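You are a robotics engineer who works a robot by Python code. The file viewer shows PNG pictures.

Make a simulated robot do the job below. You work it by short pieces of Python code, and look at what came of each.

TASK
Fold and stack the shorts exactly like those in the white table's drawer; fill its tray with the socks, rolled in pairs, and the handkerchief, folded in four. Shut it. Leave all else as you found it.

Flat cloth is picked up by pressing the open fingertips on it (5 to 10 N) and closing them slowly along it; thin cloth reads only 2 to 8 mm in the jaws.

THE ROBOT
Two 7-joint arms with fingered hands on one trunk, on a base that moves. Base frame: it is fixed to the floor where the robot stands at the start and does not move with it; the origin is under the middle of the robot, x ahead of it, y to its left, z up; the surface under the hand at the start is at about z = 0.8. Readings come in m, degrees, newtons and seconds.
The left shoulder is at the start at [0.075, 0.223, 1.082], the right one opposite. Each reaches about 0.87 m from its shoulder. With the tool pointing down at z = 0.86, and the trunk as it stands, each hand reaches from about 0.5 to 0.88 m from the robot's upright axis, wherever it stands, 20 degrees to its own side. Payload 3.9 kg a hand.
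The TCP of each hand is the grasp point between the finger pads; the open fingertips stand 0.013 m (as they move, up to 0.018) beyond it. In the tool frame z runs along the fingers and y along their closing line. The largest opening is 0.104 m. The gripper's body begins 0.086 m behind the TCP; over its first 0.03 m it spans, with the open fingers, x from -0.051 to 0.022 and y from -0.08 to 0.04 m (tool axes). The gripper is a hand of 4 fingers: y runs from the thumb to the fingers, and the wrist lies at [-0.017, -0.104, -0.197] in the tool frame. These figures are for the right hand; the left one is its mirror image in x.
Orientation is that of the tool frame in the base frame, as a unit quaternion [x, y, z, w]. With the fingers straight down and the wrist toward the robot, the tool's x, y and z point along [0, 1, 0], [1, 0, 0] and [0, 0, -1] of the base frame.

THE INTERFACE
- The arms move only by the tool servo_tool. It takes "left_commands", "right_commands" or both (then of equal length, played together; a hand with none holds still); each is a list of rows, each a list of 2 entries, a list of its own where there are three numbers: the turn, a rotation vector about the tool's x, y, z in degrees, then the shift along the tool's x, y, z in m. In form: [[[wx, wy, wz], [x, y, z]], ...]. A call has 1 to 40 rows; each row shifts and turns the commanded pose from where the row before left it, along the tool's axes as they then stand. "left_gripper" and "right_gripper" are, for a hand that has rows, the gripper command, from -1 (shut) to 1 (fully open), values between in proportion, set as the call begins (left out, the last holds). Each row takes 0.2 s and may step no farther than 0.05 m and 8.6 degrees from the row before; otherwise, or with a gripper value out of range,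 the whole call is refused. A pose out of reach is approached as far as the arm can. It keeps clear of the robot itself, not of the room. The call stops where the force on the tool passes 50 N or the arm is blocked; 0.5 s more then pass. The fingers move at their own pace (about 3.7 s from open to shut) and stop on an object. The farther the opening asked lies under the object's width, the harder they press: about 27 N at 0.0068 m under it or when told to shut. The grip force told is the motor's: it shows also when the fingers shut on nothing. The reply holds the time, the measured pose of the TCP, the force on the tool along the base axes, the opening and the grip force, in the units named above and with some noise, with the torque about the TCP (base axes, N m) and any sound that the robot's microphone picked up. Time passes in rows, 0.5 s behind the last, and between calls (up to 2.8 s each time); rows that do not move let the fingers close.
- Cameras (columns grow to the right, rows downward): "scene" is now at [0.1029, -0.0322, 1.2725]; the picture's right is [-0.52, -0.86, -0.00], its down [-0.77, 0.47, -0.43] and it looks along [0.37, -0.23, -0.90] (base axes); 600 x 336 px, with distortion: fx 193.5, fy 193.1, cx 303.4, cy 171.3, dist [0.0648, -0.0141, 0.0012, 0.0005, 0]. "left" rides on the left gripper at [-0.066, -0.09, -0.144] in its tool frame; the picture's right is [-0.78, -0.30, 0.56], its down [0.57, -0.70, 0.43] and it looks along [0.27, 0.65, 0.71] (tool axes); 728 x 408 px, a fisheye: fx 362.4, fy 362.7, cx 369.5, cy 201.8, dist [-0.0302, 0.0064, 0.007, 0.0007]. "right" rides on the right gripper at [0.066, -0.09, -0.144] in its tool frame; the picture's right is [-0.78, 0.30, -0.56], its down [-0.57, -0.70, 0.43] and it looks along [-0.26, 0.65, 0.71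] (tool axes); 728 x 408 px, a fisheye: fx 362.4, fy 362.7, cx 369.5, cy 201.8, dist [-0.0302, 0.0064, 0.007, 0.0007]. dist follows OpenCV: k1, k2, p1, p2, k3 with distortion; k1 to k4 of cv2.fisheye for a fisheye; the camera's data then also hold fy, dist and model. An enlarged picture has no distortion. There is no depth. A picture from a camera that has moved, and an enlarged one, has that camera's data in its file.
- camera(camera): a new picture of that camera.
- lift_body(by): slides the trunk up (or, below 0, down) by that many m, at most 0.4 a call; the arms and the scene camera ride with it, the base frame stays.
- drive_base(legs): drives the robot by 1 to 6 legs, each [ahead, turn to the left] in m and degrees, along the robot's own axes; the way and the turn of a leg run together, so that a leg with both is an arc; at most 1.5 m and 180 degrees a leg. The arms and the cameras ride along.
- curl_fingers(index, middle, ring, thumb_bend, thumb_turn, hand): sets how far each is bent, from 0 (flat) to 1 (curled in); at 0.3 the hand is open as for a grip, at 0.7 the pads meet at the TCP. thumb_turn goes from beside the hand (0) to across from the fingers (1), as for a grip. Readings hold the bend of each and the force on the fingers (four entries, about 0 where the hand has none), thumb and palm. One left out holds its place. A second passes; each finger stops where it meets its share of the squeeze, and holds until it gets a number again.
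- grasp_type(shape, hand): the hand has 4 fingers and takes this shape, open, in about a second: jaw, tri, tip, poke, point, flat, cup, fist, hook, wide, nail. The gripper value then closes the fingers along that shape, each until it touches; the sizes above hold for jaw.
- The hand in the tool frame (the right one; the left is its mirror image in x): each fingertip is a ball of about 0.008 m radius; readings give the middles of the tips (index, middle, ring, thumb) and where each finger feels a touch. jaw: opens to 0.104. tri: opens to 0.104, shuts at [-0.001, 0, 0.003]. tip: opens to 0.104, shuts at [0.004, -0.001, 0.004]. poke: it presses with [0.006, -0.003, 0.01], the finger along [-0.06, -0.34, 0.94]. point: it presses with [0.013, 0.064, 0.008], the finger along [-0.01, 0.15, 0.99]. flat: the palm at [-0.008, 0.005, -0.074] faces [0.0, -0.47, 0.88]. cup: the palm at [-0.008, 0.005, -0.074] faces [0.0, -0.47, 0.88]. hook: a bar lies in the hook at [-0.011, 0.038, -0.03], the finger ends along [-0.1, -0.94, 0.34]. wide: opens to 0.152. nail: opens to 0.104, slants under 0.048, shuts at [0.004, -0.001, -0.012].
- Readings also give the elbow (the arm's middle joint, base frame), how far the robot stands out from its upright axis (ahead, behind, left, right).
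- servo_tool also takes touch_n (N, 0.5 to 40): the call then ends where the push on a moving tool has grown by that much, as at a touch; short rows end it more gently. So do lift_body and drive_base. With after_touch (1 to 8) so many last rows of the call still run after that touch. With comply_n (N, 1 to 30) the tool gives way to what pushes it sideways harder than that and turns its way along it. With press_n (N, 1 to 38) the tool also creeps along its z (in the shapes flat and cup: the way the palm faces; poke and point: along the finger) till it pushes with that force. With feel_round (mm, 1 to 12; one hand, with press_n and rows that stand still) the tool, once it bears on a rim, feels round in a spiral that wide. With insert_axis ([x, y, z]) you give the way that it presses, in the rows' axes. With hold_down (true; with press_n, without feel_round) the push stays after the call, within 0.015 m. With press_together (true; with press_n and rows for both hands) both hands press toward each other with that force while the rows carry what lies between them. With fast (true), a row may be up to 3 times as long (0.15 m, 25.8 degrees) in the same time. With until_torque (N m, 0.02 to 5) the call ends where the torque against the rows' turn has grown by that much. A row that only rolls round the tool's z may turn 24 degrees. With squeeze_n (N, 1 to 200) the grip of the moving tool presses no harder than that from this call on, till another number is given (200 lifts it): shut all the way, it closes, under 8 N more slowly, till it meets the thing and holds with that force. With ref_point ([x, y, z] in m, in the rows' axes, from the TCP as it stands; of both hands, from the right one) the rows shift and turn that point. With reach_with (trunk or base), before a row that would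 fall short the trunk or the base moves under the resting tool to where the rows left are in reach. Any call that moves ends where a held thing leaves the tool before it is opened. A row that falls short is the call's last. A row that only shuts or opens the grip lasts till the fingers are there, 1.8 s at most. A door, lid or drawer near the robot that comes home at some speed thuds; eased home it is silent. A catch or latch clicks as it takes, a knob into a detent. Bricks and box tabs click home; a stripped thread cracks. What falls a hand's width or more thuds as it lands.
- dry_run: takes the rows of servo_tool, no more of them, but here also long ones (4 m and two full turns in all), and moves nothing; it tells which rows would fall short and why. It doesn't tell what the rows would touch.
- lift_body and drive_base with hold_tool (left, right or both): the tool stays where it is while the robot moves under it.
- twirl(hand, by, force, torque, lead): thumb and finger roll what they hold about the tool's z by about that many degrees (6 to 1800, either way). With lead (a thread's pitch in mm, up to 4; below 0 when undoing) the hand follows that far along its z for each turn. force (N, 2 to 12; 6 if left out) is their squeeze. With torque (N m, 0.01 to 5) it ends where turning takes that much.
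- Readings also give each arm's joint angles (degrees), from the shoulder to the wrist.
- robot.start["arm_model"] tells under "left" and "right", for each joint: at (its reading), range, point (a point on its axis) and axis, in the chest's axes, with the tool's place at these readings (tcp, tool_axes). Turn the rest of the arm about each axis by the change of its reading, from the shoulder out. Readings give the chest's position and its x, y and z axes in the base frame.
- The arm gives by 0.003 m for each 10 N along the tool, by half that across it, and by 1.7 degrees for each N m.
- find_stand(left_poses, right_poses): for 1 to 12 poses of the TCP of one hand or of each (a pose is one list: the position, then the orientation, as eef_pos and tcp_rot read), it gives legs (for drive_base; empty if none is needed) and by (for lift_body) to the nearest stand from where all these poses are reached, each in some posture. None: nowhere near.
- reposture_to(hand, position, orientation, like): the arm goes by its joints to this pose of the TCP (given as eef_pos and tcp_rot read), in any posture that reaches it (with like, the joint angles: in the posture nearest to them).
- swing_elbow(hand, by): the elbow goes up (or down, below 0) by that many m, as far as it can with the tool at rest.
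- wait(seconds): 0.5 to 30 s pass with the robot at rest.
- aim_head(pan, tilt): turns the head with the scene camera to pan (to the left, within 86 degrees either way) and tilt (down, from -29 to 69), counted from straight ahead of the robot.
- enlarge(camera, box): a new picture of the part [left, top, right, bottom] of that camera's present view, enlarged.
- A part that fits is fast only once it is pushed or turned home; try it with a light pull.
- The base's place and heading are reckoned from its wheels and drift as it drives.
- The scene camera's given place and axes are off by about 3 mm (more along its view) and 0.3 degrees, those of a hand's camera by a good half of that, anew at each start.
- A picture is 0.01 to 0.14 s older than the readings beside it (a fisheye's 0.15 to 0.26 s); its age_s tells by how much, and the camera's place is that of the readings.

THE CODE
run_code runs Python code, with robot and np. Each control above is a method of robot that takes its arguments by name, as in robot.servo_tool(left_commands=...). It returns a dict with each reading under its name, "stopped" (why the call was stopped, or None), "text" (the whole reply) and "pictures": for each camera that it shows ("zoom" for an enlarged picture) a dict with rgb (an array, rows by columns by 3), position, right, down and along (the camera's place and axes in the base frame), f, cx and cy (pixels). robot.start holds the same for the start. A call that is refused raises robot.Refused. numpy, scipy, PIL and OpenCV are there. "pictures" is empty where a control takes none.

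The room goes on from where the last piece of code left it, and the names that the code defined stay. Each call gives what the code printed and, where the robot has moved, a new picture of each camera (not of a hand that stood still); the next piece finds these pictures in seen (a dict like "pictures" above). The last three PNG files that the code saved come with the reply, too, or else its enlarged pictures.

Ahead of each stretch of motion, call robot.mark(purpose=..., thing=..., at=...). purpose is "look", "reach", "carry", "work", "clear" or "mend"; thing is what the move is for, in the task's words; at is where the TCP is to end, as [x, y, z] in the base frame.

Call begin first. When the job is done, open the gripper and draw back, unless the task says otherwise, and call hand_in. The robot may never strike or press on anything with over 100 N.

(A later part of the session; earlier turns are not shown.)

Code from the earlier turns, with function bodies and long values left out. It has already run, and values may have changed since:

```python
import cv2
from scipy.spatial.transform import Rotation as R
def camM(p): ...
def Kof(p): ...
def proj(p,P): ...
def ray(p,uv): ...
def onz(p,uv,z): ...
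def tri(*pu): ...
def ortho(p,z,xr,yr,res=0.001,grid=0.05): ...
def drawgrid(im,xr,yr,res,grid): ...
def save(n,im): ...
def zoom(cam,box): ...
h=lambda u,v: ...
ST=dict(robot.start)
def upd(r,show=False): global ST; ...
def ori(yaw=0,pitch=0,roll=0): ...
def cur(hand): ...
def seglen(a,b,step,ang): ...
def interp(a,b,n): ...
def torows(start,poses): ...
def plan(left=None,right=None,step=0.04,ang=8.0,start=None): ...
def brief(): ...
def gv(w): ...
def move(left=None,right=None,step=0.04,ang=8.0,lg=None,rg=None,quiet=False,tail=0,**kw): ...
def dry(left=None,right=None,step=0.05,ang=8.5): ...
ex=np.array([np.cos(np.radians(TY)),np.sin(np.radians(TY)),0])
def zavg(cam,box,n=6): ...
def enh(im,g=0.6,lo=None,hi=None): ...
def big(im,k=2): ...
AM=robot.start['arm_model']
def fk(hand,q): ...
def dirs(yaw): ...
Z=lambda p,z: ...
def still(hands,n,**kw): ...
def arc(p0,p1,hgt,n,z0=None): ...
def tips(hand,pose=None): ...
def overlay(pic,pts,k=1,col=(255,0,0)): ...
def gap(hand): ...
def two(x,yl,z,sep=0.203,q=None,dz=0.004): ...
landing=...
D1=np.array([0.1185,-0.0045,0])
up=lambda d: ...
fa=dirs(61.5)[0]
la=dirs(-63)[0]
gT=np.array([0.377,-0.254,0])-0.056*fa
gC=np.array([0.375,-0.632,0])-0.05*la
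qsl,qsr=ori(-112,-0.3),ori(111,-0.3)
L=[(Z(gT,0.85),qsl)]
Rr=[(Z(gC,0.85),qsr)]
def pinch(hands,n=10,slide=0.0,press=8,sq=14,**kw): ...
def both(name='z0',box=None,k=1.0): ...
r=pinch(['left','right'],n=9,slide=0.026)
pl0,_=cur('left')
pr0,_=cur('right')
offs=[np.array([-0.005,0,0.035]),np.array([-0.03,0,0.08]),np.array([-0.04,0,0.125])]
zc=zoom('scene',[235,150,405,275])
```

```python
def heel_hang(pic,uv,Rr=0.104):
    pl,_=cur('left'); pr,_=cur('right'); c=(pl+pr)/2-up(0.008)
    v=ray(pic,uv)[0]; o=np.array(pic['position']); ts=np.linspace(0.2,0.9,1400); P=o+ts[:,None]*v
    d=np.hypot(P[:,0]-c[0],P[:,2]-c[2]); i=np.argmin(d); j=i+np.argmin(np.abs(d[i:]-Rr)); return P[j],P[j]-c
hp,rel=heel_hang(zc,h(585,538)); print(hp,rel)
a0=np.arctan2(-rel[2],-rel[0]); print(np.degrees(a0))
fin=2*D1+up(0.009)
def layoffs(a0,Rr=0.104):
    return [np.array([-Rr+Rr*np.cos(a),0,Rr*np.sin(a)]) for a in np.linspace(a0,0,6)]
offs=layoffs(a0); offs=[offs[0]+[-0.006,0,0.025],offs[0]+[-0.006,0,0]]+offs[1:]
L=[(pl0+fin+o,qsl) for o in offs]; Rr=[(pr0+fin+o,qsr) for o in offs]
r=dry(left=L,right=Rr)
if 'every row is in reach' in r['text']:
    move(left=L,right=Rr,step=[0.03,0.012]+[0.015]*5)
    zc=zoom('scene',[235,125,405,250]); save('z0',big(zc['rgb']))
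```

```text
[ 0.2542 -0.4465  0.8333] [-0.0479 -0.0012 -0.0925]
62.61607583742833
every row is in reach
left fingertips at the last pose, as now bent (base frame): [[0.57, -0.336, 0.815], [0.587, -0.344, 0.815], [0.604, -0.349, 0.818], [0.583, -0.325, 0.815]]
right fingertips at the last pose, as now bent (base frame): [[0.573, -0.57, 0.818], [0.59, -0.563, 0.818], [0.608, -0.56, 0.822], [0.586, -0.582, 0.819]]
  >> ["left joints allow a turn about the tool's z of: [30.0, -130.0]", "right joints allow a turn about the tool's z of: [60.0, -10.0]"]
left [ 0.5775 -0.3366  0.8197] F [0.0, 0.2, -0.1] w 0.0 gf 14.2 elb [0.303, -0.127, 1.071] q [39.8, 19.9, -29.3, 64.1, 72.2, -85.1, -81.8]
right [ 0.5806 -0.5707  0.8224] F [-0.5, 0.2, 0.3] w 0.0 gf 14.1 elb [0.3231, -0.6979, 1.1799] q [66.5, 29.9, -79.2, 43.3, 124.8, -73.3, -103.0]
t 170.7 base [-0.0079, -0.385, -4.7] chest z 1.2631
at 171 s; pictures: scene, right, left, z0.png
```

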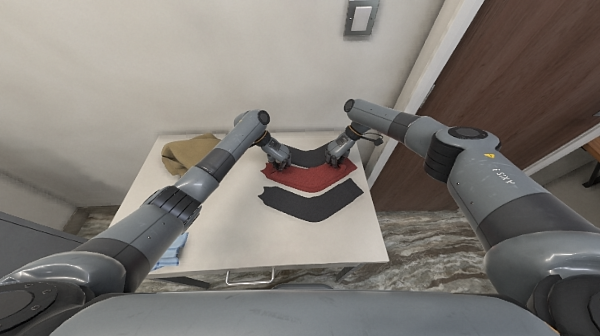

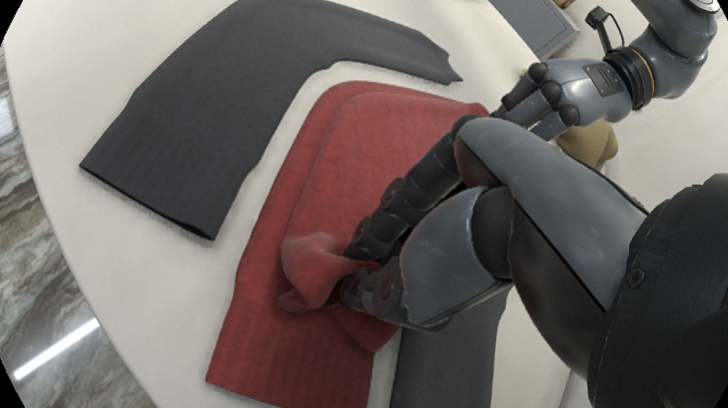

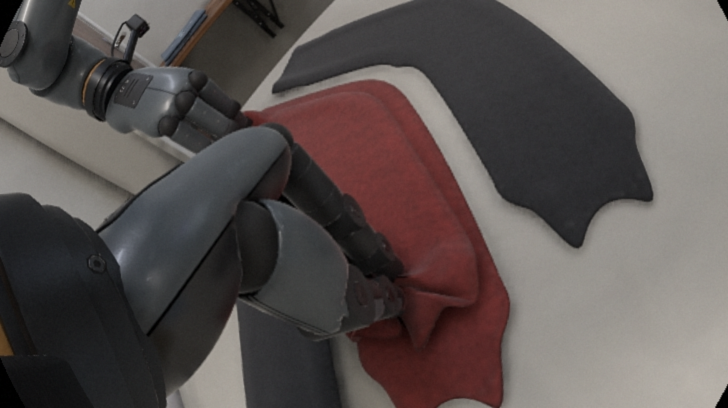

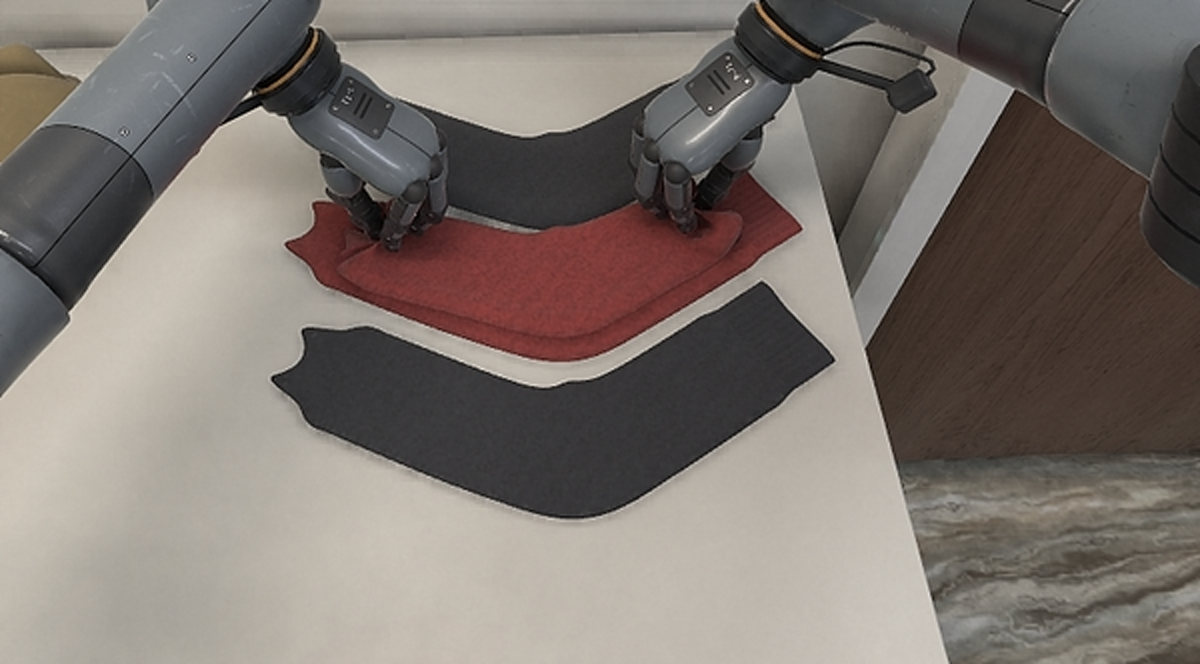

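```python
pl,_=cur('left'); pr,_=cur('right')
ql2,qr2=ori(-112,-12),ori(111,-12)
move(left=[(pl+[-0.008,0.002,0.012],ql2),(pl+[-0.009,0,0.003],ql2)],right=[(pr+[-0.008,-0.002,0.012],qr2),(pr+[-0.009,0,0.003],qr2)],step=0.008,quiet=True)
im0=both(None)
robot.mark(purpose='clear',thing='red socks',at=list(pl+up(0.06)))
pl,_=cur('left'); pr,_=cur('right')
move(left=[(pl+0.018*fa+up(0.004),ql2),(pl+0.025*fa+up(0.05),qsl)],right=[(pr+0.018*la+up(0.004),qr2),(pr+0.025*la+up(0.05),qsr)],step=[0.003,0.02],lg=gv(0.05),rg=gv(0.05))
im1=both(None); save('z0',cv2.resize(np.vstack([im0,im1]),None,fx=0.7,fy=0.7,interpolation=cv2.INTER_AREA))
zc=zoom('scene',[245,135,385,225]); save('z1',big(zc['rgb']))
```

```text
>> ["left joints allow a turn about the tool's z of: [50.0, -130.0]", "right joints allow a turn about the tool's z of: [40.0, -40.0]"]
  >> ["left joints allow a turn about the tool's z of: [110.0, -150.0]", "right joints allow a turn about the tool's z of: [60.0, -20.0]"]
left [ 0.5809 -0.3149  0.8725] F [-0.3, 0.0, -0.4] w 0.0496 gf 0.0 elb [0.3049, -0.105, 1.0791] q [39.7, 24.3, -26.1, 72.1, 74.4, -91.6, -77.6]
right [ 0.583  -0.5938  0.8752] F [-0.2, 0.1, -0.1] w 0.0502 gf 0.1 elb [0.3171, -0.7368, 1.2131] q [69.9, 39.5, -80.1, 54.6, 127.0, -74.3, -99.2]
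t 174.4 base [-0.0079, -0.385, -4.7] chest z 1.2631
at 174 s; pictures: scene, right, left, z0.png, z1.png
```

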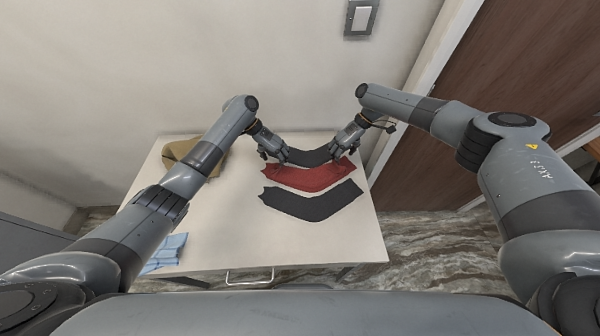

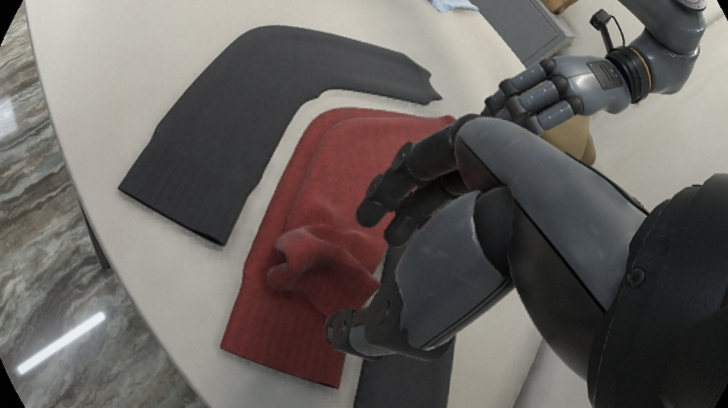

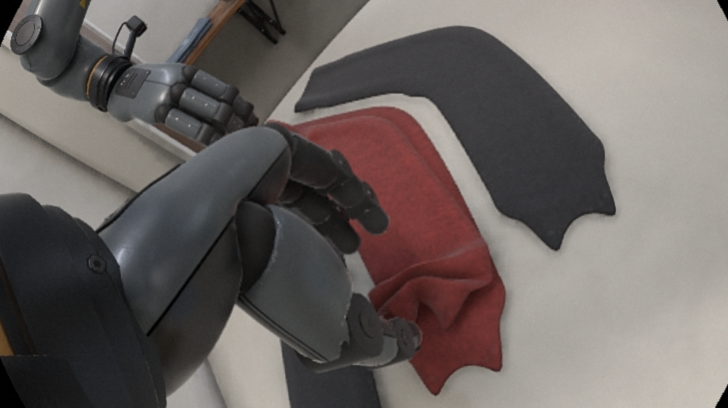

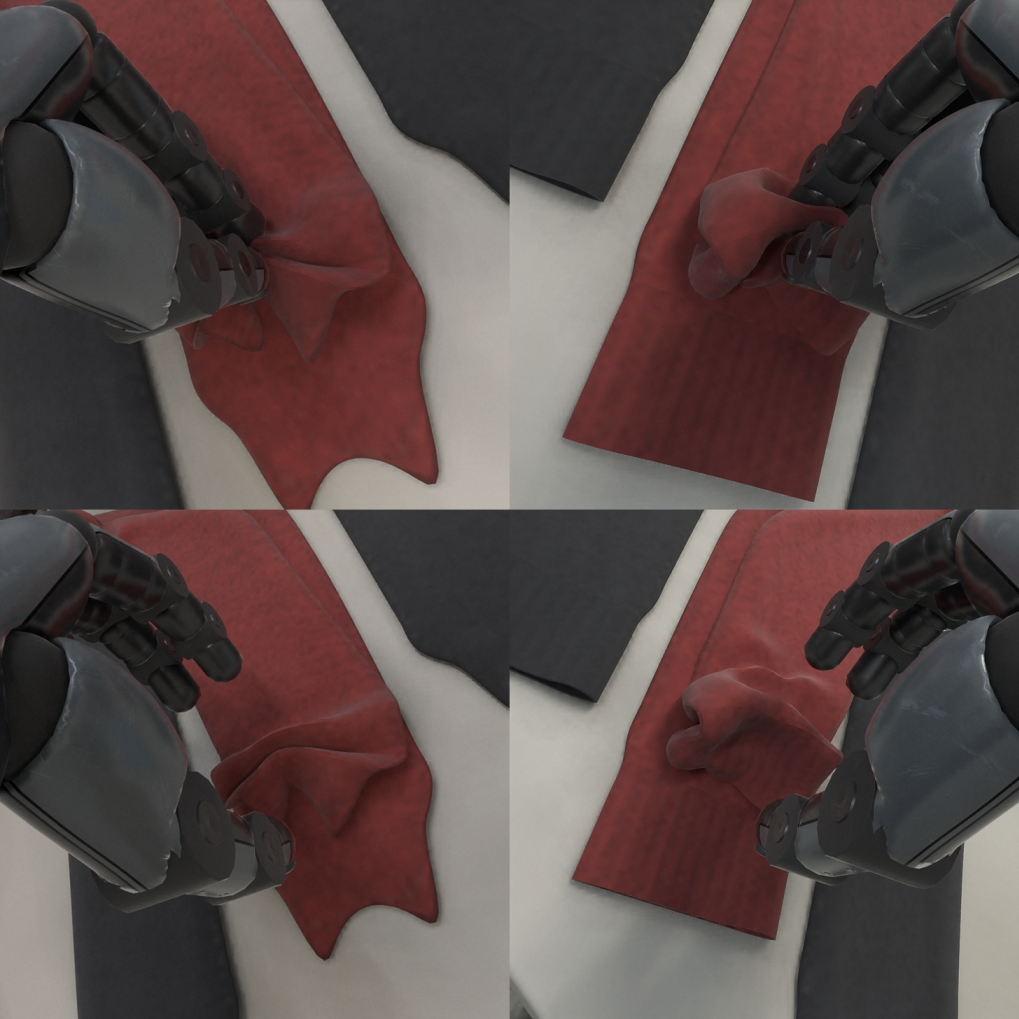

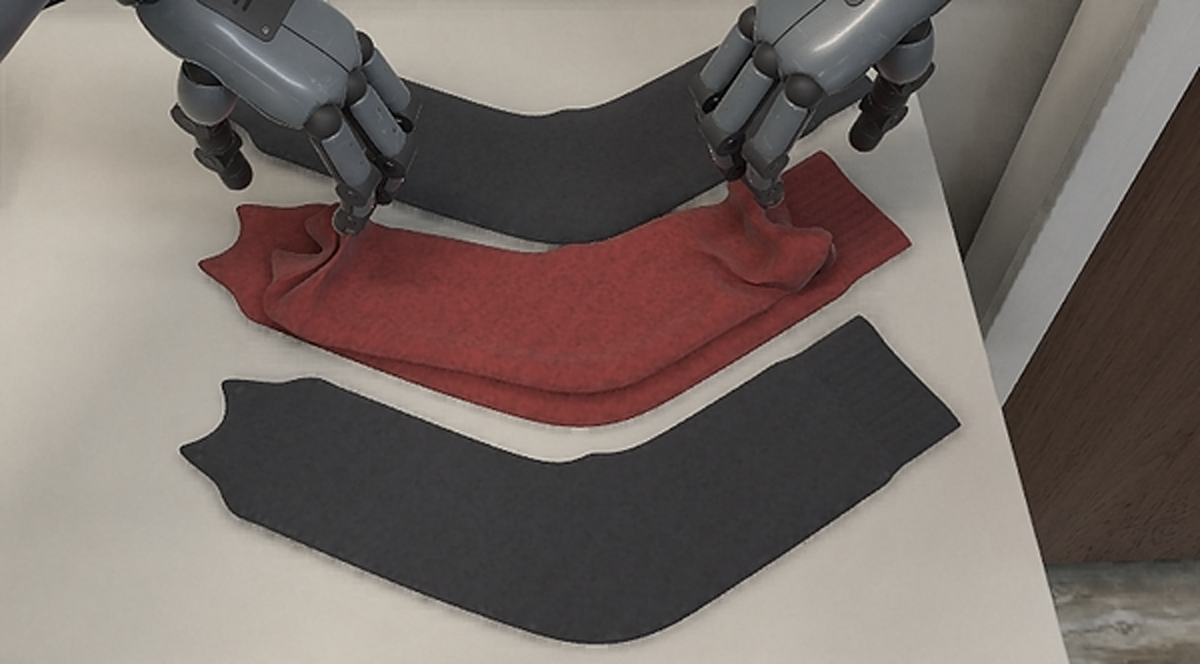

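```python
save('o',ortho(zc,0.803,(0.33,0.80),(-0.72,-0.18),0.0006))
from scipy.optimize import least_squares
def chest(base=None,z=None):
    b=base or ST['robot x, y, heading']; z=z or ST['chest position'][2]
    return np.array([b[0],b[1],z]),R.from_euler('z',b[2],degrees=True)
def ik(hand,p,q,q0,base=None,z=None,reg=2e-4):
    c,Rc=chest(base,z); pt=Rc.inv().apply(np.array(p)-c); Rt=(Rc.inv()*q).as_matrix()
    lim=np.array(AM[hand]['range']); q0=np.clip(np.array(q0,float),lim[:,0]+2.1,lim[:,1]-2.1)
    def f(x):
        P,Rm,_=fk(hand,x); return np.r_[P-pt,0.2*R.from_matrix(Rm@Rt.T).as_rotvec(),reg*np.radians(x-q0)*10]
    s=least_squares(f,q0,bounds=(lim[:,0]+2,lim[:,1]-2),xtol=1e-6,ftol=1e-8,max_nfev=60)
    e=f(s.x); return s.x,np.linalg.norm(e[:3]),np.degrees(np.linalg.norm(e[3:6])/0.2)
def short(r):
    t=r['text']; return ' | '.join(l[:230] for l in t.split('\n') if 'fingertips' not in l)
def dq(**kw):
    c=plan(step=0.1,ang=12,**kw)
    if len(next(iter(c.values())))>40: c=plan(step=0.2,ang=24,**kw)
    return short(robot.dry_run(**c))
c0=np.array([0.595,-0.30,0.835])
for yaw in (-118,-100):
    print('L',yaw,dq(left=[(c0+up(0.03),ori(yaw,0)),(c0,ori(yaw,50)),(c0,ori(yaw,-65))]))
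    print('L',yaw,dq(left=[(c0+up(0.03),ori(yaw,0)),(c0,ori(yaw,30)),(c0,ori(yaw,-65))]))
c1=np.array([0.595,-0.60,0.835])
for yaw in (117,100):
    print('R',yaw,dq(right=[(c1+up(0.03),ori(yaw,0)),(c1,ori(yaw,50)),(c1,ori(yaw,-65))]))
```

```text
L -118 left hand would fall short: row 4, 5, 6, 7, 8, 9 (row 4: the arm is stretched; short by 0.007 m and 11.0 degrees; another posture of the arm reaches the last pose; with reach_with the robot looks for a place from which the rows ar
L -118 left hand would fall short: row 3, 4, 5 (row 3: the arm is stretched; short by 0.003 m and 3.0 degrees; another posture of the arm reaches the last pose; with reach_with the robot looks for a place from which the rows are in reach
L -100 left hand would fall short: row 6, 7, 8 (row 6: the arm is stretched; short by 0.003 m and 4.0 degrees; another posture of the arm reaches the last pose; with reach_with the robot looks for a place from which the rows are in reach
L -100 every row is in reach
R 117 right hand would fall short: row 2, 3, 4, 5, 6, 7, 8, 9, 10 (row 2: the arm is stretched; short by 0.005 m and 7.0 degrees; another posture of the arm reaches the last pose; with reach_with the robot looks for a place from which t
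R 100 right hand would fall short: row 3, 4, 5, 6, 7, 8, 9 (row 3: the arm is stretched; short by 0.004 m and 6.0 degrees; another posture of the arm reaches the last pose; with reach_with the robot looks for a place from which the rows
at 174 s; pictures: scene, o.png
```

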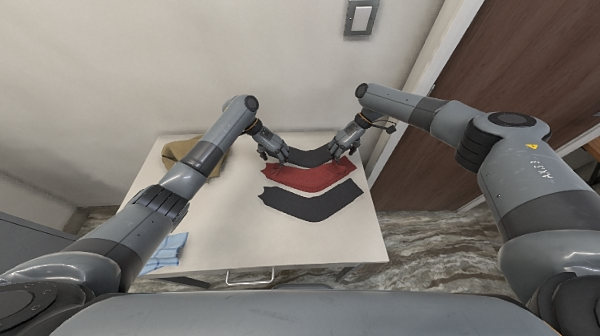

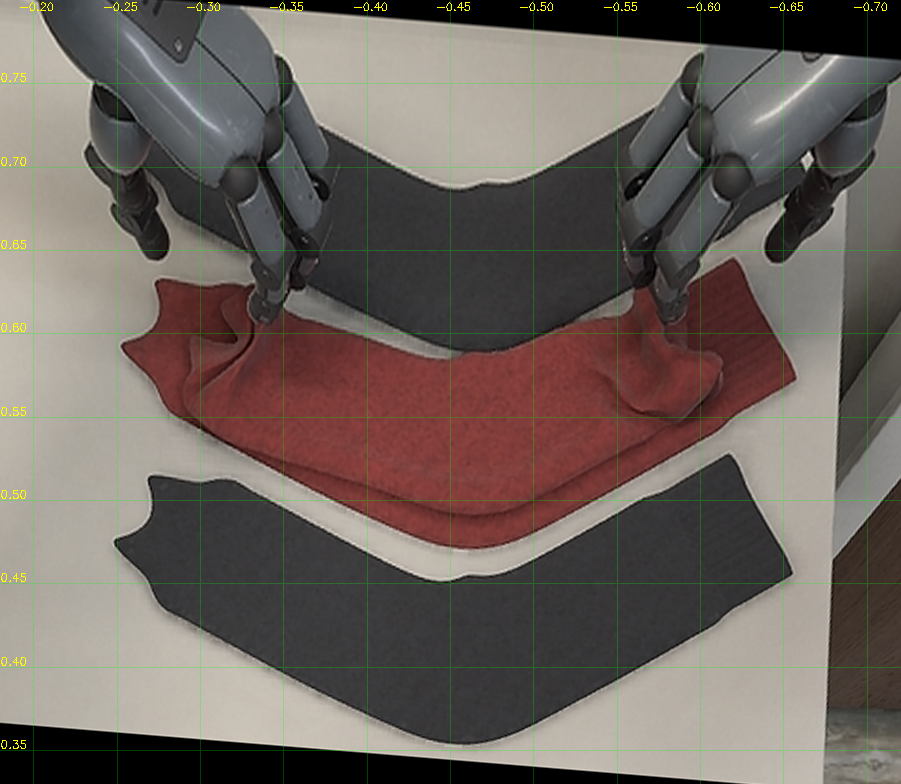

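```python
zr=zavg('right',[240,200,400,360],3); zl=zavg('left',[360,220,520,380],3)
zc=zavg('scene',[318,148,362,182],3)
save('z0',np.hstack([enh(zl['rgb'],0.9),enh(zr['rgb'],0.9)])); save('z1',big(enh(zc['rgb'],0.8)))
```

```text
at 174 s; pictures: z0.png, z1.png
```

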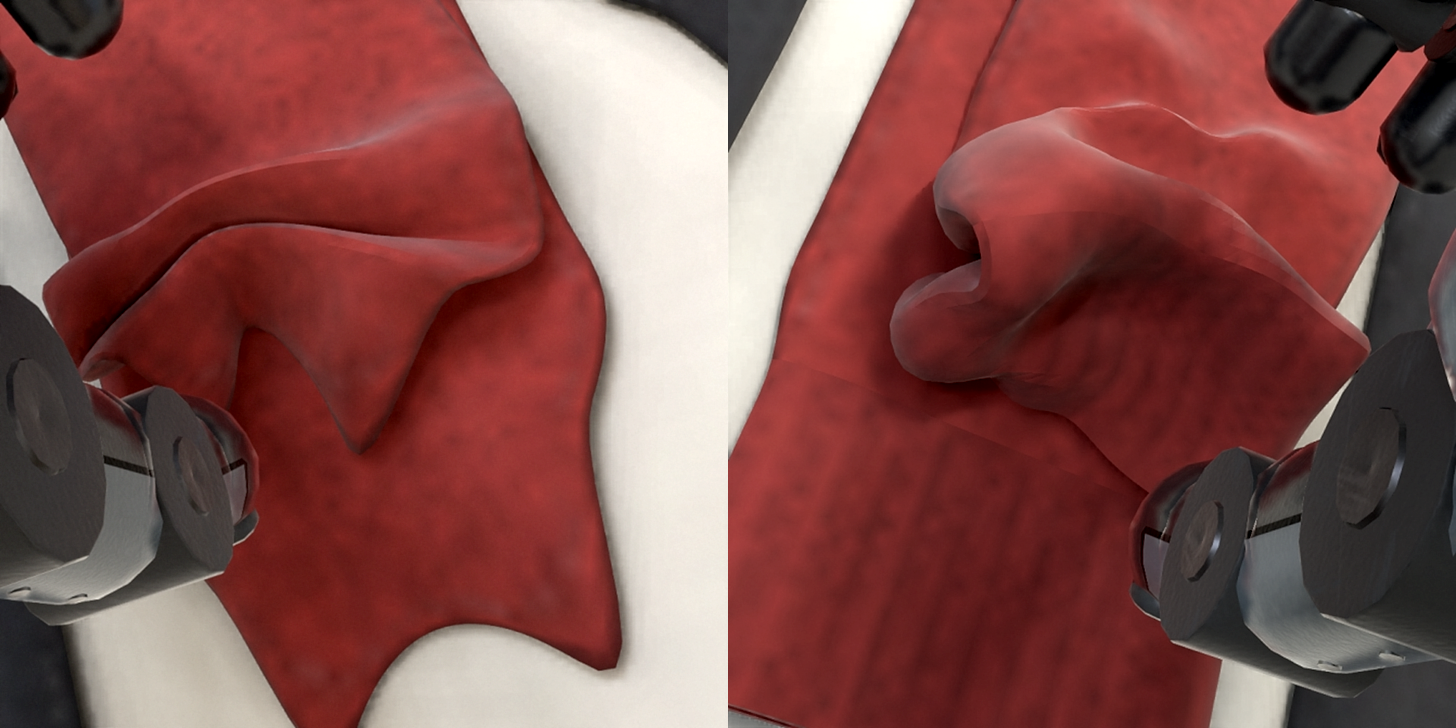

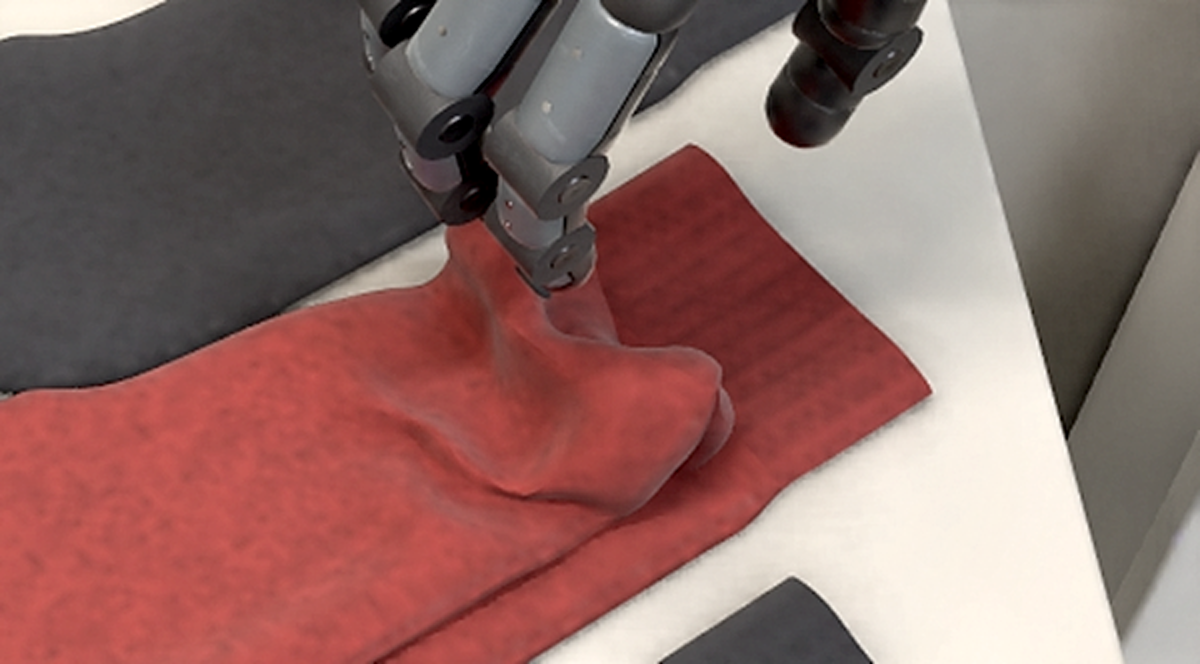

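```python
tp=onz(zr,(425,405),0.808)[0]; print(tp)
qd=ori(112,10); th=qd.apply(ST['right_fingertips'][3]); tcp=tp-th; print(tcp)
qa=ori(-108,0); pa=np.array([0.556,-0.385,0.0])
L=[(Z(pa,0.845),qa),(Z(pa,0.818),qa)]; Rr=[(Z(tcp,0.86),qd),(Z(tcp,0.828),qd)]
t=dq(left=L+[(None,None)],right=Rr+[(Z(tcp+0.05*la,0.824),qd)]); print(t)
if 'every row is in reach' in t:
    robot.mark(purpose='work',thing='red socks, upper cuff',at=list(Z(tcp+0.05*la,0.824)))
    move(left=L,right=Rr,step=[0.03,0.014],quiet=True)
    r=still(['left'],5,press_n=8,hold_down=True)
    r=still(['right'],5,press_n=2.5); brief()
    im0=both(None)
    pr,_=cur('right')
    move(right=[(pr+0.05*la,qd)],step=0.007,press_n=2.5)
    im1=both(None); save('z0',cv2.resize(np.vstack([im0,im1]),None,fx=0.7,fy=0.7,interpolation=cv2.INTER_AREA))
```

```text
[ 0.5904 -0.5805  0.808 ]
[ 0.5784 -0.55    0.8169]
right hand would fall short: row 2, 3 (row 2: the arm is stretched; short by 0.008 m and 0.0 degrees; the last pose is in reach with the trunk moved by -0.1 m; with reach_with the robot looks for a place from which the rows are in
at 174 s; pictures: scene
```

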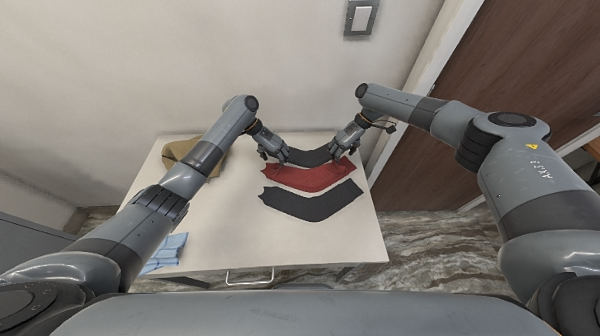

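```python
robot.mark(purpose='work',thing='red socks, upper cuff',at=list(Z(tcp+0.05*la,0.824)))
r=upd(robot.lift_body(by=-0.13,hold_tool='both')); brief()
t=dq(left=L+[(None,None)],right=Rr+[(Z(tcp+0.05*la,0.824),qd)]); print(t)
if 'every row is in reach' in t:
    move(left=L,right=Rr,step=[0.03,0.014],quiet=True)
    r=still(['left'],5,press_n=8,hold_down=True)
    r=still(['right'],5,press_n=2.5); brief()
    im0=both(None)
    pr,_=cur('right')
    move(right=[(pr+0.05*la,qd)],step=0.007,press_n=2.5)
    im1=both(None); save('z0',cv2.resize(np.vstack([im0,im1]),None,fx=0.7,fy=0.7,interpolation=cv2.INTER_AREA))
```

```text
left [ 0.5814 -0.3149  0.8729] F [0.0, -0.1, -0.3] w 0.0496 gf 0.1 elb [0.3232, -0.0928, 0.976] q [44.5, 27.8, -19.1, 84.2, 79.9, -103.2, -64.8]
right [ 0.5834 -0.5935  0.8757] F [-0.2, 0.1, 0.0] w 0.0502 gf 0.0 elb [0.3061, -0.77, 1.1551] q [80.7, 51.0, -80.3, 68.3, 132.6, -79.4, -89.5]
t 177.0 base [-0.0079, -0.385, -4.7] chest z 1.1333
every row is in reach
  >> ["left joints allow a turn about the tool's z of: [130.0, -160.0]", "right joints allow a turn about the tool's z of: [80.0, -40.0]"]
  >> ['left_mean force: [0.16, 0.31, 4.47]', 'left_still pressing with: 8', 'right_mean force: [-0.28, 0.04, -0.01]']
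  >> ['left_mean force: [-0.01, 1.68, 8.08]', 'left_still pressing with: 8', 'right_mean force: [-0.24, 0.13, 0.34]']
left [ 0.5561 -0.385   0.8119] F [0.0, 1.7, 7.7] w 0.0499 gf 0.2 elb [0.304, -0.1179, 0.9441] q [39.7, 21.6, -26.2, 86.2, 72.1, -92.8, -59.5]
right [ 0.5774 -0.5489  0.8237] F [-0.2, 0.0, 0.4] w 0.0502 gf 0.1 elb [0.3189, -0.743, 1.11] q [74.0, 42.2, -76.5, 58.0, 136.8, -80.1, -95.8]
t 181.3 base [-0.0079, -0.385, -4.7] chest z 1.1332
  >> ['left_still pressing with: 8', "right joints allow a turn about the tool's z of: [80.0, 0.0]"]
left [ 0.5557 -0.3856  0.812 ] F [1.1, -1.1, 6.8] w 0.0505 gf 0.0 elb [0.304, -0.1179, 0.9441] q [39.7, 21.5, -26.2, 86.2, 72.1, -92.6, -59.5]
right [ 0.5996 -0.5905  0.8202] F [-1.8, 2.7, 4.8] w 0.0499 gf 0.1 elb [0.332, -0.709, 1.0982] q [74.0, 34.6, -72.6, 37.6, 133.8, -90.6, -104.4]
t 183.7 base [-0.0079, -0.385, -4.7] chest z 1.1331
at 184 s; pictures: scene, right, left, z0.png
```

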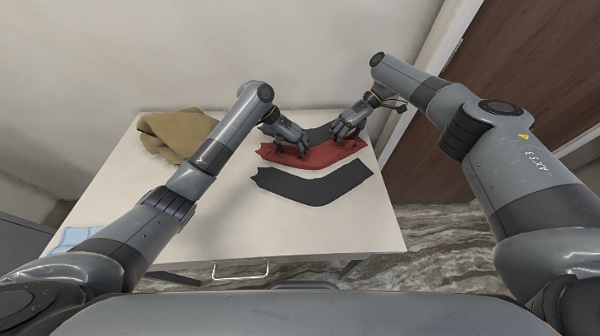

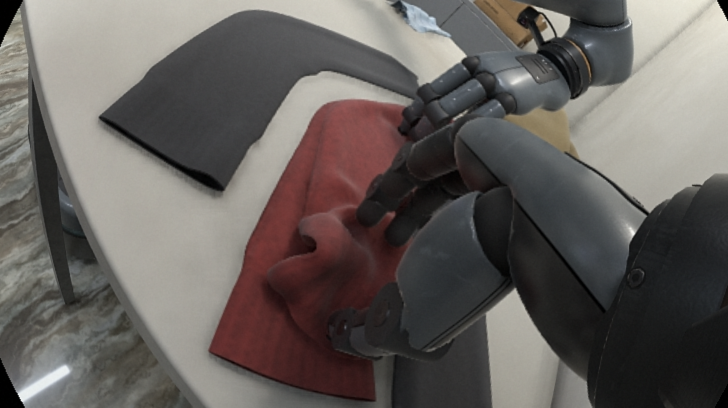

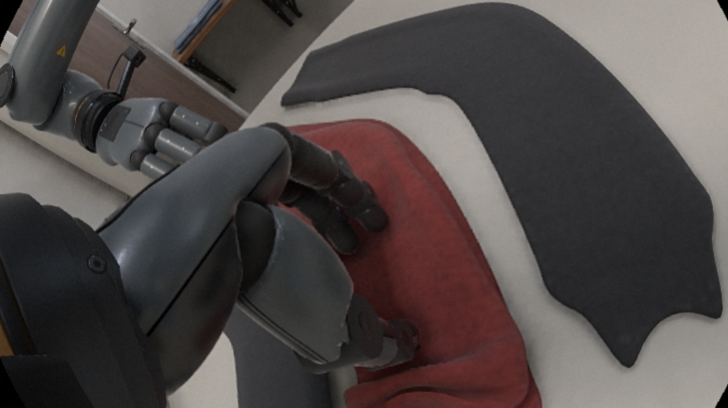

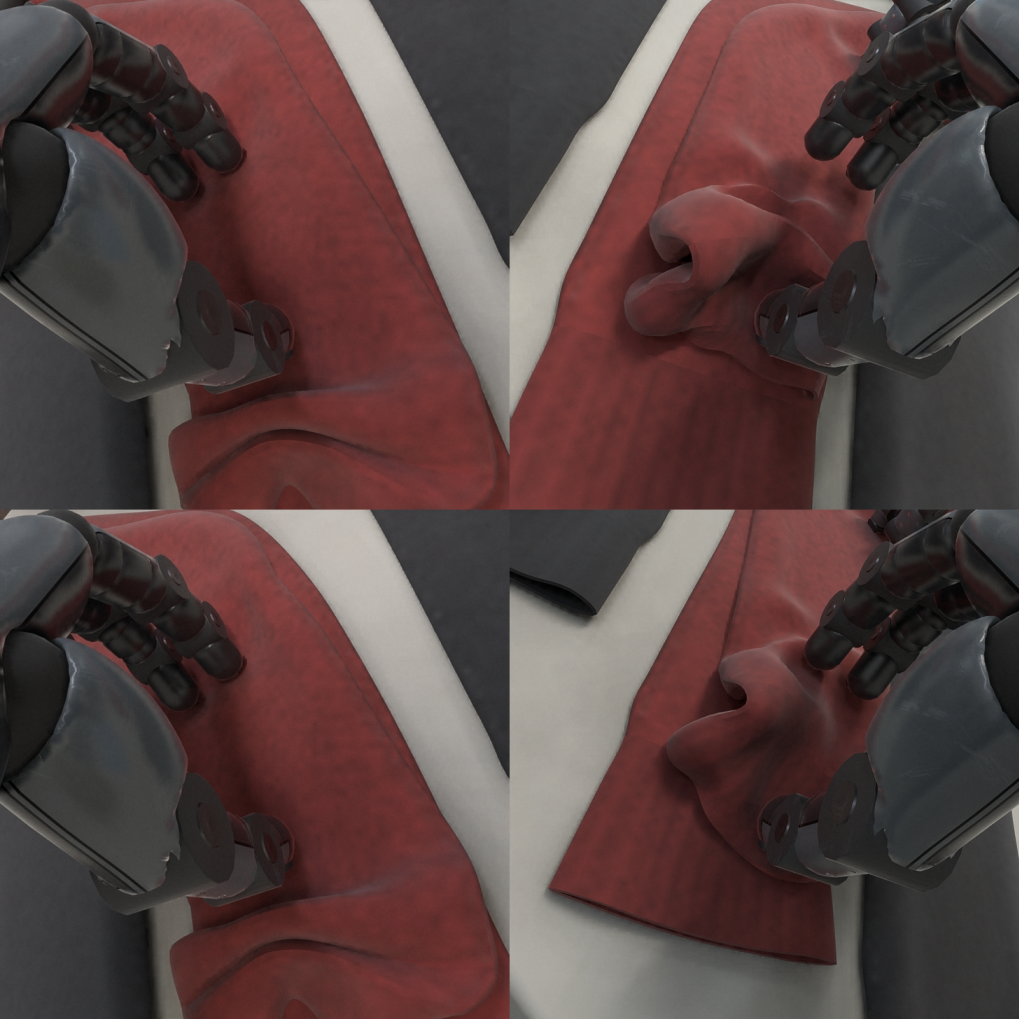

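```python
robot.mark(purpose='reach',thing='red socks, toes',at=[0.585,-0.315,0.812])
pl,_=cur('left'); pr,_=cur('right')
q1=ori(-114,0)
L=[(pl+up(0.03),qa),([0.584,-0.314,0.858],q1)]; Rr=[(pr+up(0.035),ori(110,5)),([0.47,-0.62,0.92],ori(65,15))]
t=dq(left=L,right=Rr); print(t)
if 'every row is in reach' in t:
    move(left=L,right=Rr,step=[0.015,0.03],lg=gv(0.062))
    a,za=landing('left',0.801,box=[290,150,548,408]); save('z0',a)
    zc=zoom('scene',[235,120,385,215]); save('o',ortho(zc,0.803,(0.33,0.80),(-0.72,-0.18),0.0006))
```

```text
every row is in reach
  >> ["left joints allow a turn about the tool's z of: [120.0, -180.0]", "right joints allow a turn about the tool's z of: [10.0, -160.0]"]
left [ 0.5837 -0.3142  0.8549] F [-0.2, 0.0, -0.2] w 0.0626 gf 0.1 elb [0.323, -0.0949, 0.9759] q [44.7, 27.6, -20.8, 81.4, 79.7, -102.3, -68.2]
right [ 0.4705 -0.6214  0.918 ] F [-0.1, 0.2, 0.3] w 0.0508 gf 0.0 elb [0.1199, -0.8871, 1.2111] q [72.4, 96.8, -79.7, 121.6, 140.8, -34.9, -57.9]
t 186.5 base [-0.0079, -0.385, -4.6] chest z 1.1333
at 186 s; pictures: scene, right, left, z0.png, o.png
```

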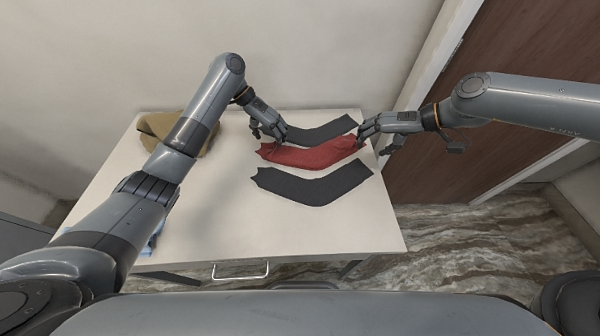

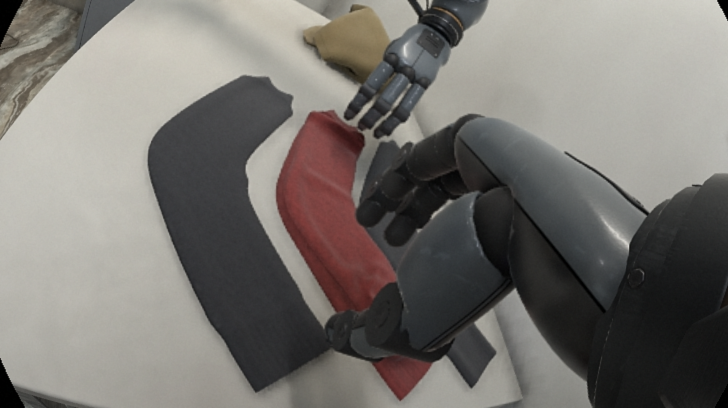

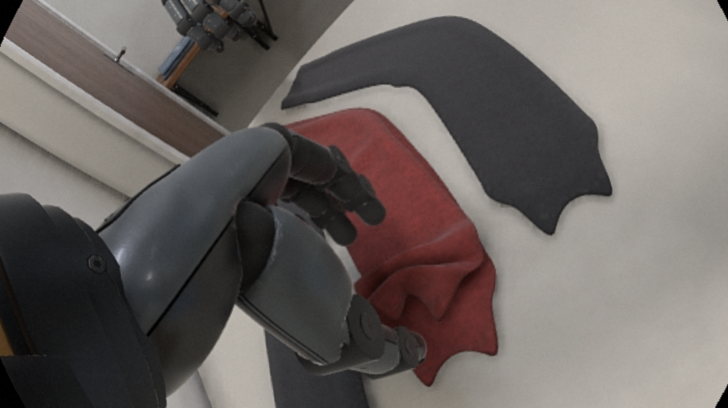

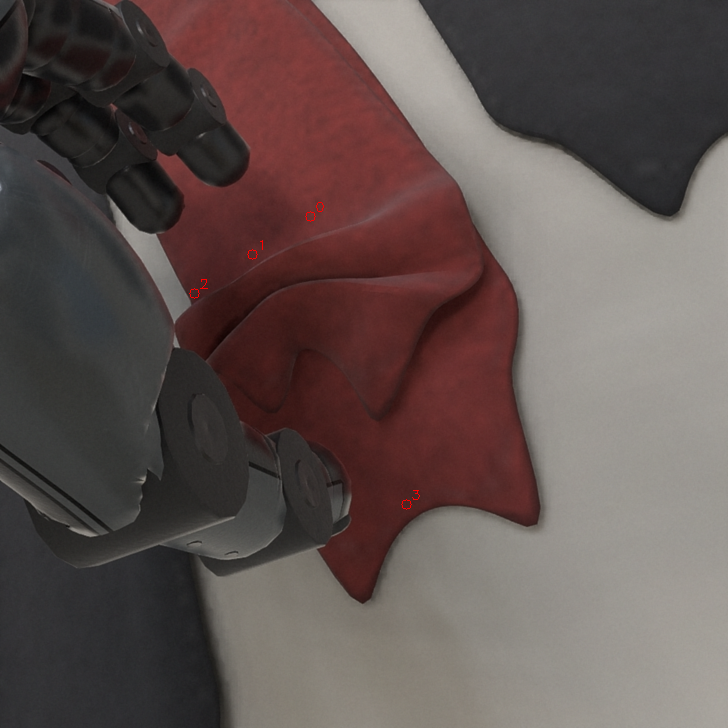

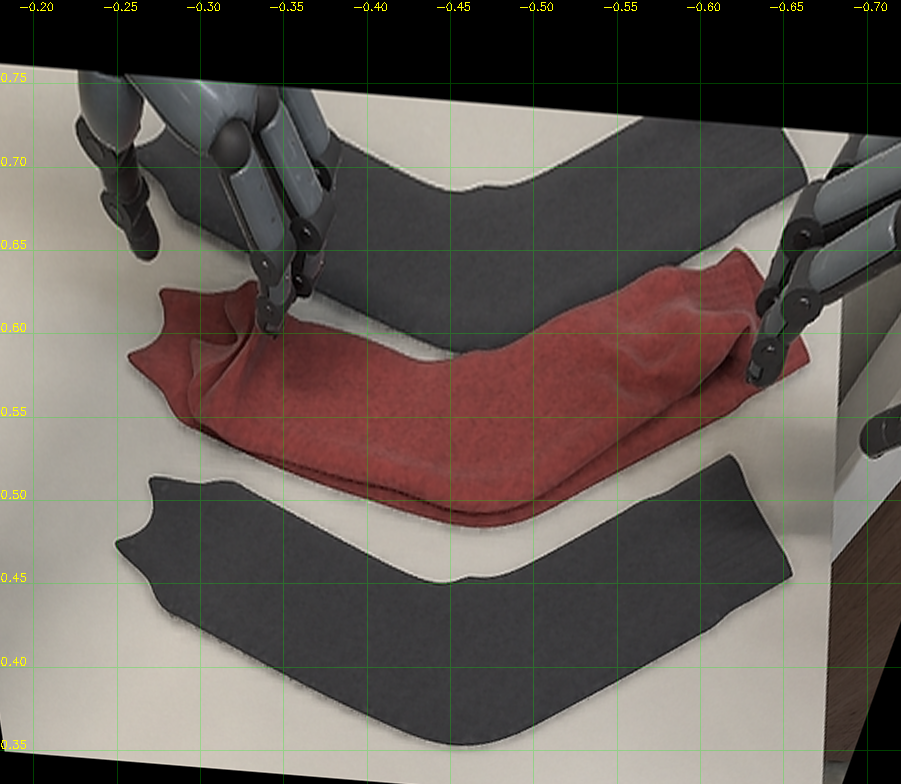

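```python
d=dirs(-115)[0]; q1=ori(-115,-0.5)
p0=np.array([0.584,-0.314,0])+0.008*d
move(left=[(Z(p0,0.818),q1)],step=0.015,quiet=True)
r=still(['left'],5,press_n=8); print(ST['left_eef_pos'],ST['left_ft_force'])
r=pinch(['left'],n=11,slide=0.03,sq=14)
im0=zoom('left',[250,130,530,408])['rgb']
p0,_=cur('left')
robot.mark(purpose='work',thing='red socks, roll',at=list(Z(p0+0.055*d,0.83)))
W=[(Z(p0+0.005*d,0.828),ori(-115,-15)),(Z(p0+0.025*d,0.843),ori(-115,-38)),(Z(p0+0.05*d,0.838),ori(-115,-55)),(Z(p0+0.058*d,0.829),ori(-115,-58))]
t=dq(left=W); print(t)
if 'every row is in reach' in t:
    move(left=W,step=0.012,ang=6)
    im1=zoom('left',[250,130,530,408])['rgb']; save('z0',np.hstack([im0,im1]))
    zc=zoom('scene',[245,120,335,180]); save('z1',big(enh(zc['rgb'],0.8)))
```

```text
>> ["left joints allow a turn about the tool's z of: [110.0, -180.0]"]
  >> ['left_mean force: [-0.38, 0.62, 4.39]', 'right_mean force: [-0.33, 0.17, 0.03]']
[0.5804, -0.3207, 0.8124] [-0.4, 0.7, 9.2]
left [ 0.5673 -0.3484  0.8129] F [-1.4, -0.8, 7.3] w 0.0 gf 0.1 elb [0.313, -0.1089, 0.957] q [42.1, 24.1, -25.0, 81.5, 76.2, -97.6, -69.3]
right [ 0.4695 -0.6217  0.9188] F [-0.3, 0.2, 0.2] w 0.0508 gf 0.0 elb [0.1199, -0.8871, 1.2111] q [72.4, 96.8, -79.7, 121.6, 140.8, -34.9, -57.9]
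t 191.4 base [-0.0079, -0.385, -4.7] chest z 1.1332
gap [array([0.021 , 0.0231])]
every row is in reach
  >> ["left joints allow a turn about the tool's z of: [20.0, -150.0]"]
left [ 0.5432 -0.3999  0.8237] F [-0.2, 1.4, 0.1] w 0.0 gf 13.9 elb [0.358, -0.1909, 1.013] q [62.0, 15.6, -66.9, 82.2, 49.5, -107.1, -38.8]
right [ 0.4703 -0.622   0.9182] F [-0.2, 0.3, 0.2] w 0.0508 gf 0.1 elb [0.119, -0.8871, 1.2099] q [72.4, 96.8, -79.6, 121.6, 140.8, -35.0, -57.9]
t 195.1 base [-0.0079, -0.385, -4.7] chest z 1.1328
at 195 s; pictures: scene, left, z0.png, z1.png
```

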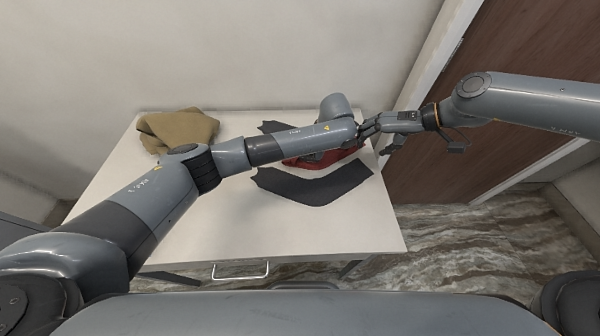

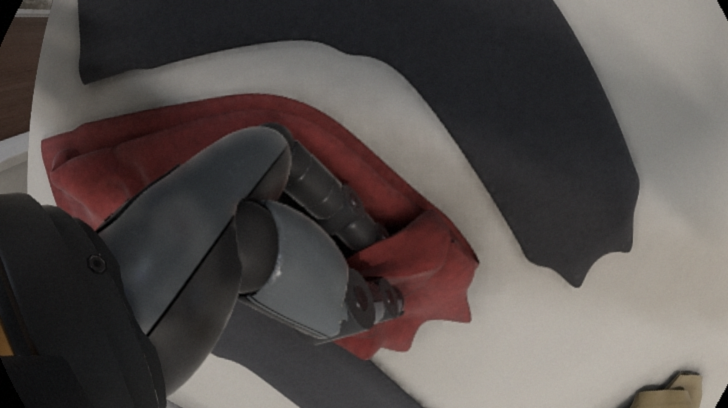

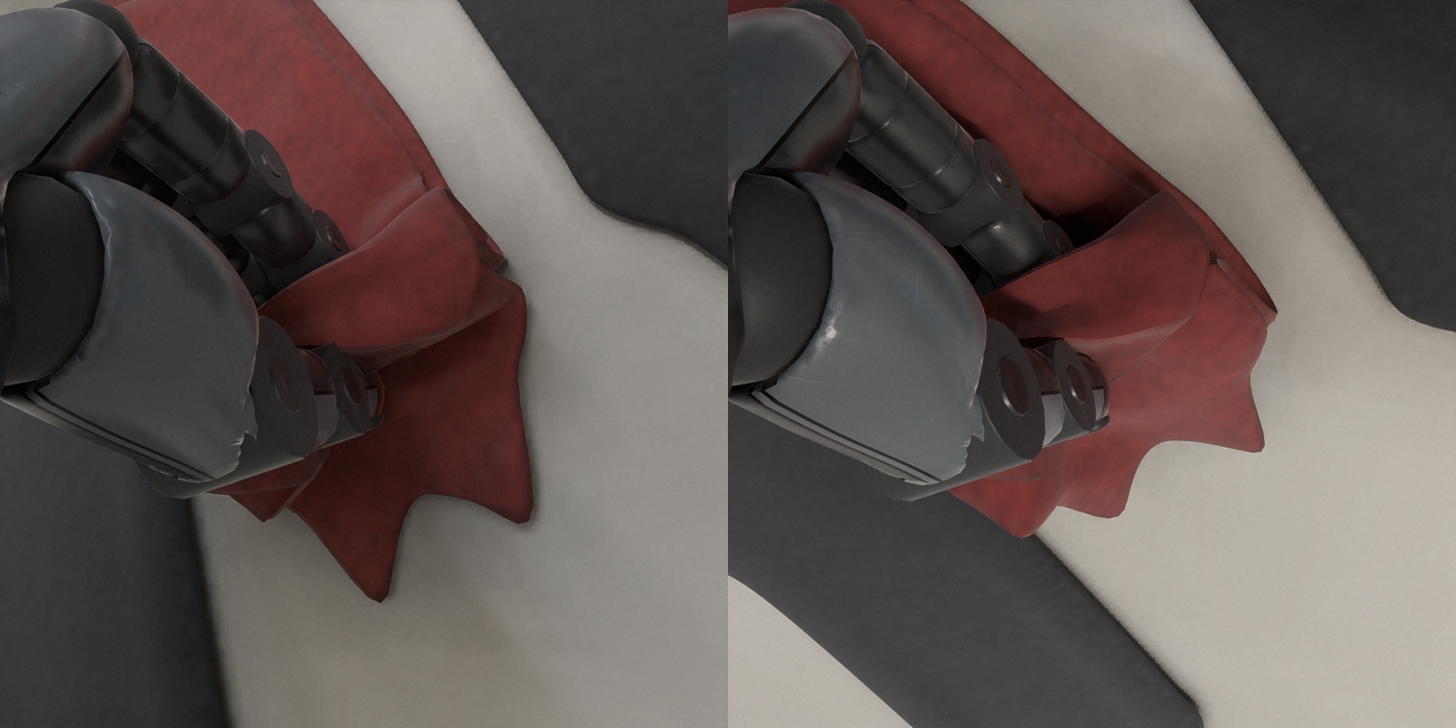

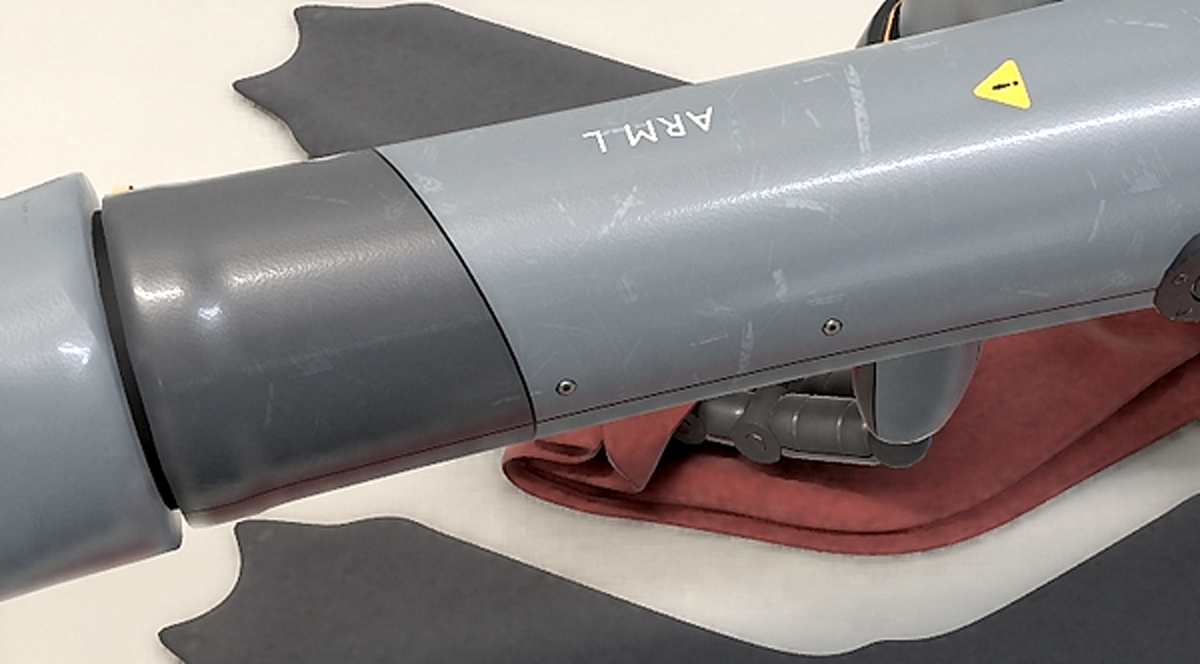

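```python
p,q=cur('left'); tz=q.apply([0,0,1]); ty=q.apply([0,1,0])
W=[(p-0.008*ty-0.004*tz,q),(p-0.008*ty-0.04*tz,q),(Z(p-0.02*d,0.885),ori(-115,10))]
move(left=W,step=[0.003,0.012,0.03],lg=gv(0.025))
im1=zoom('left',[250,100,558,408])['rgb']; save('z0',im1)
zc=zoom('scene',[255,130,335,180]); save('z1',big(enh(zc['rgb'],0.8)))
```

```text
>> ["left joints allow a turn about the tool's z of: [120.0, -210.0]"]
left [ 0.5528 -0.382   0.8839] F [0.1, -0.4, -0.2] w 0.0249 gf 0.1 elb [0.3349, -0.0741, 1.006] q [49.6, 34.6, -32.4, 85.3, 99.6, -89.4, -62.8]
right [ 0.4705 -0.6221  0.918 ] F [-0.5, 0.0, 0.1] w 0.0508 gf 0.1 elb [0.12, -0.8869, 1.2109] q [72.4, 96.8, -79.7, 121.6, 140.8, -35.0, -58.0]
t 198.5 base [-0.0079, -0.385, -4.6] chest z 1.1333
at 199 s; pictures: scene, left, z0.png, z1.png
```

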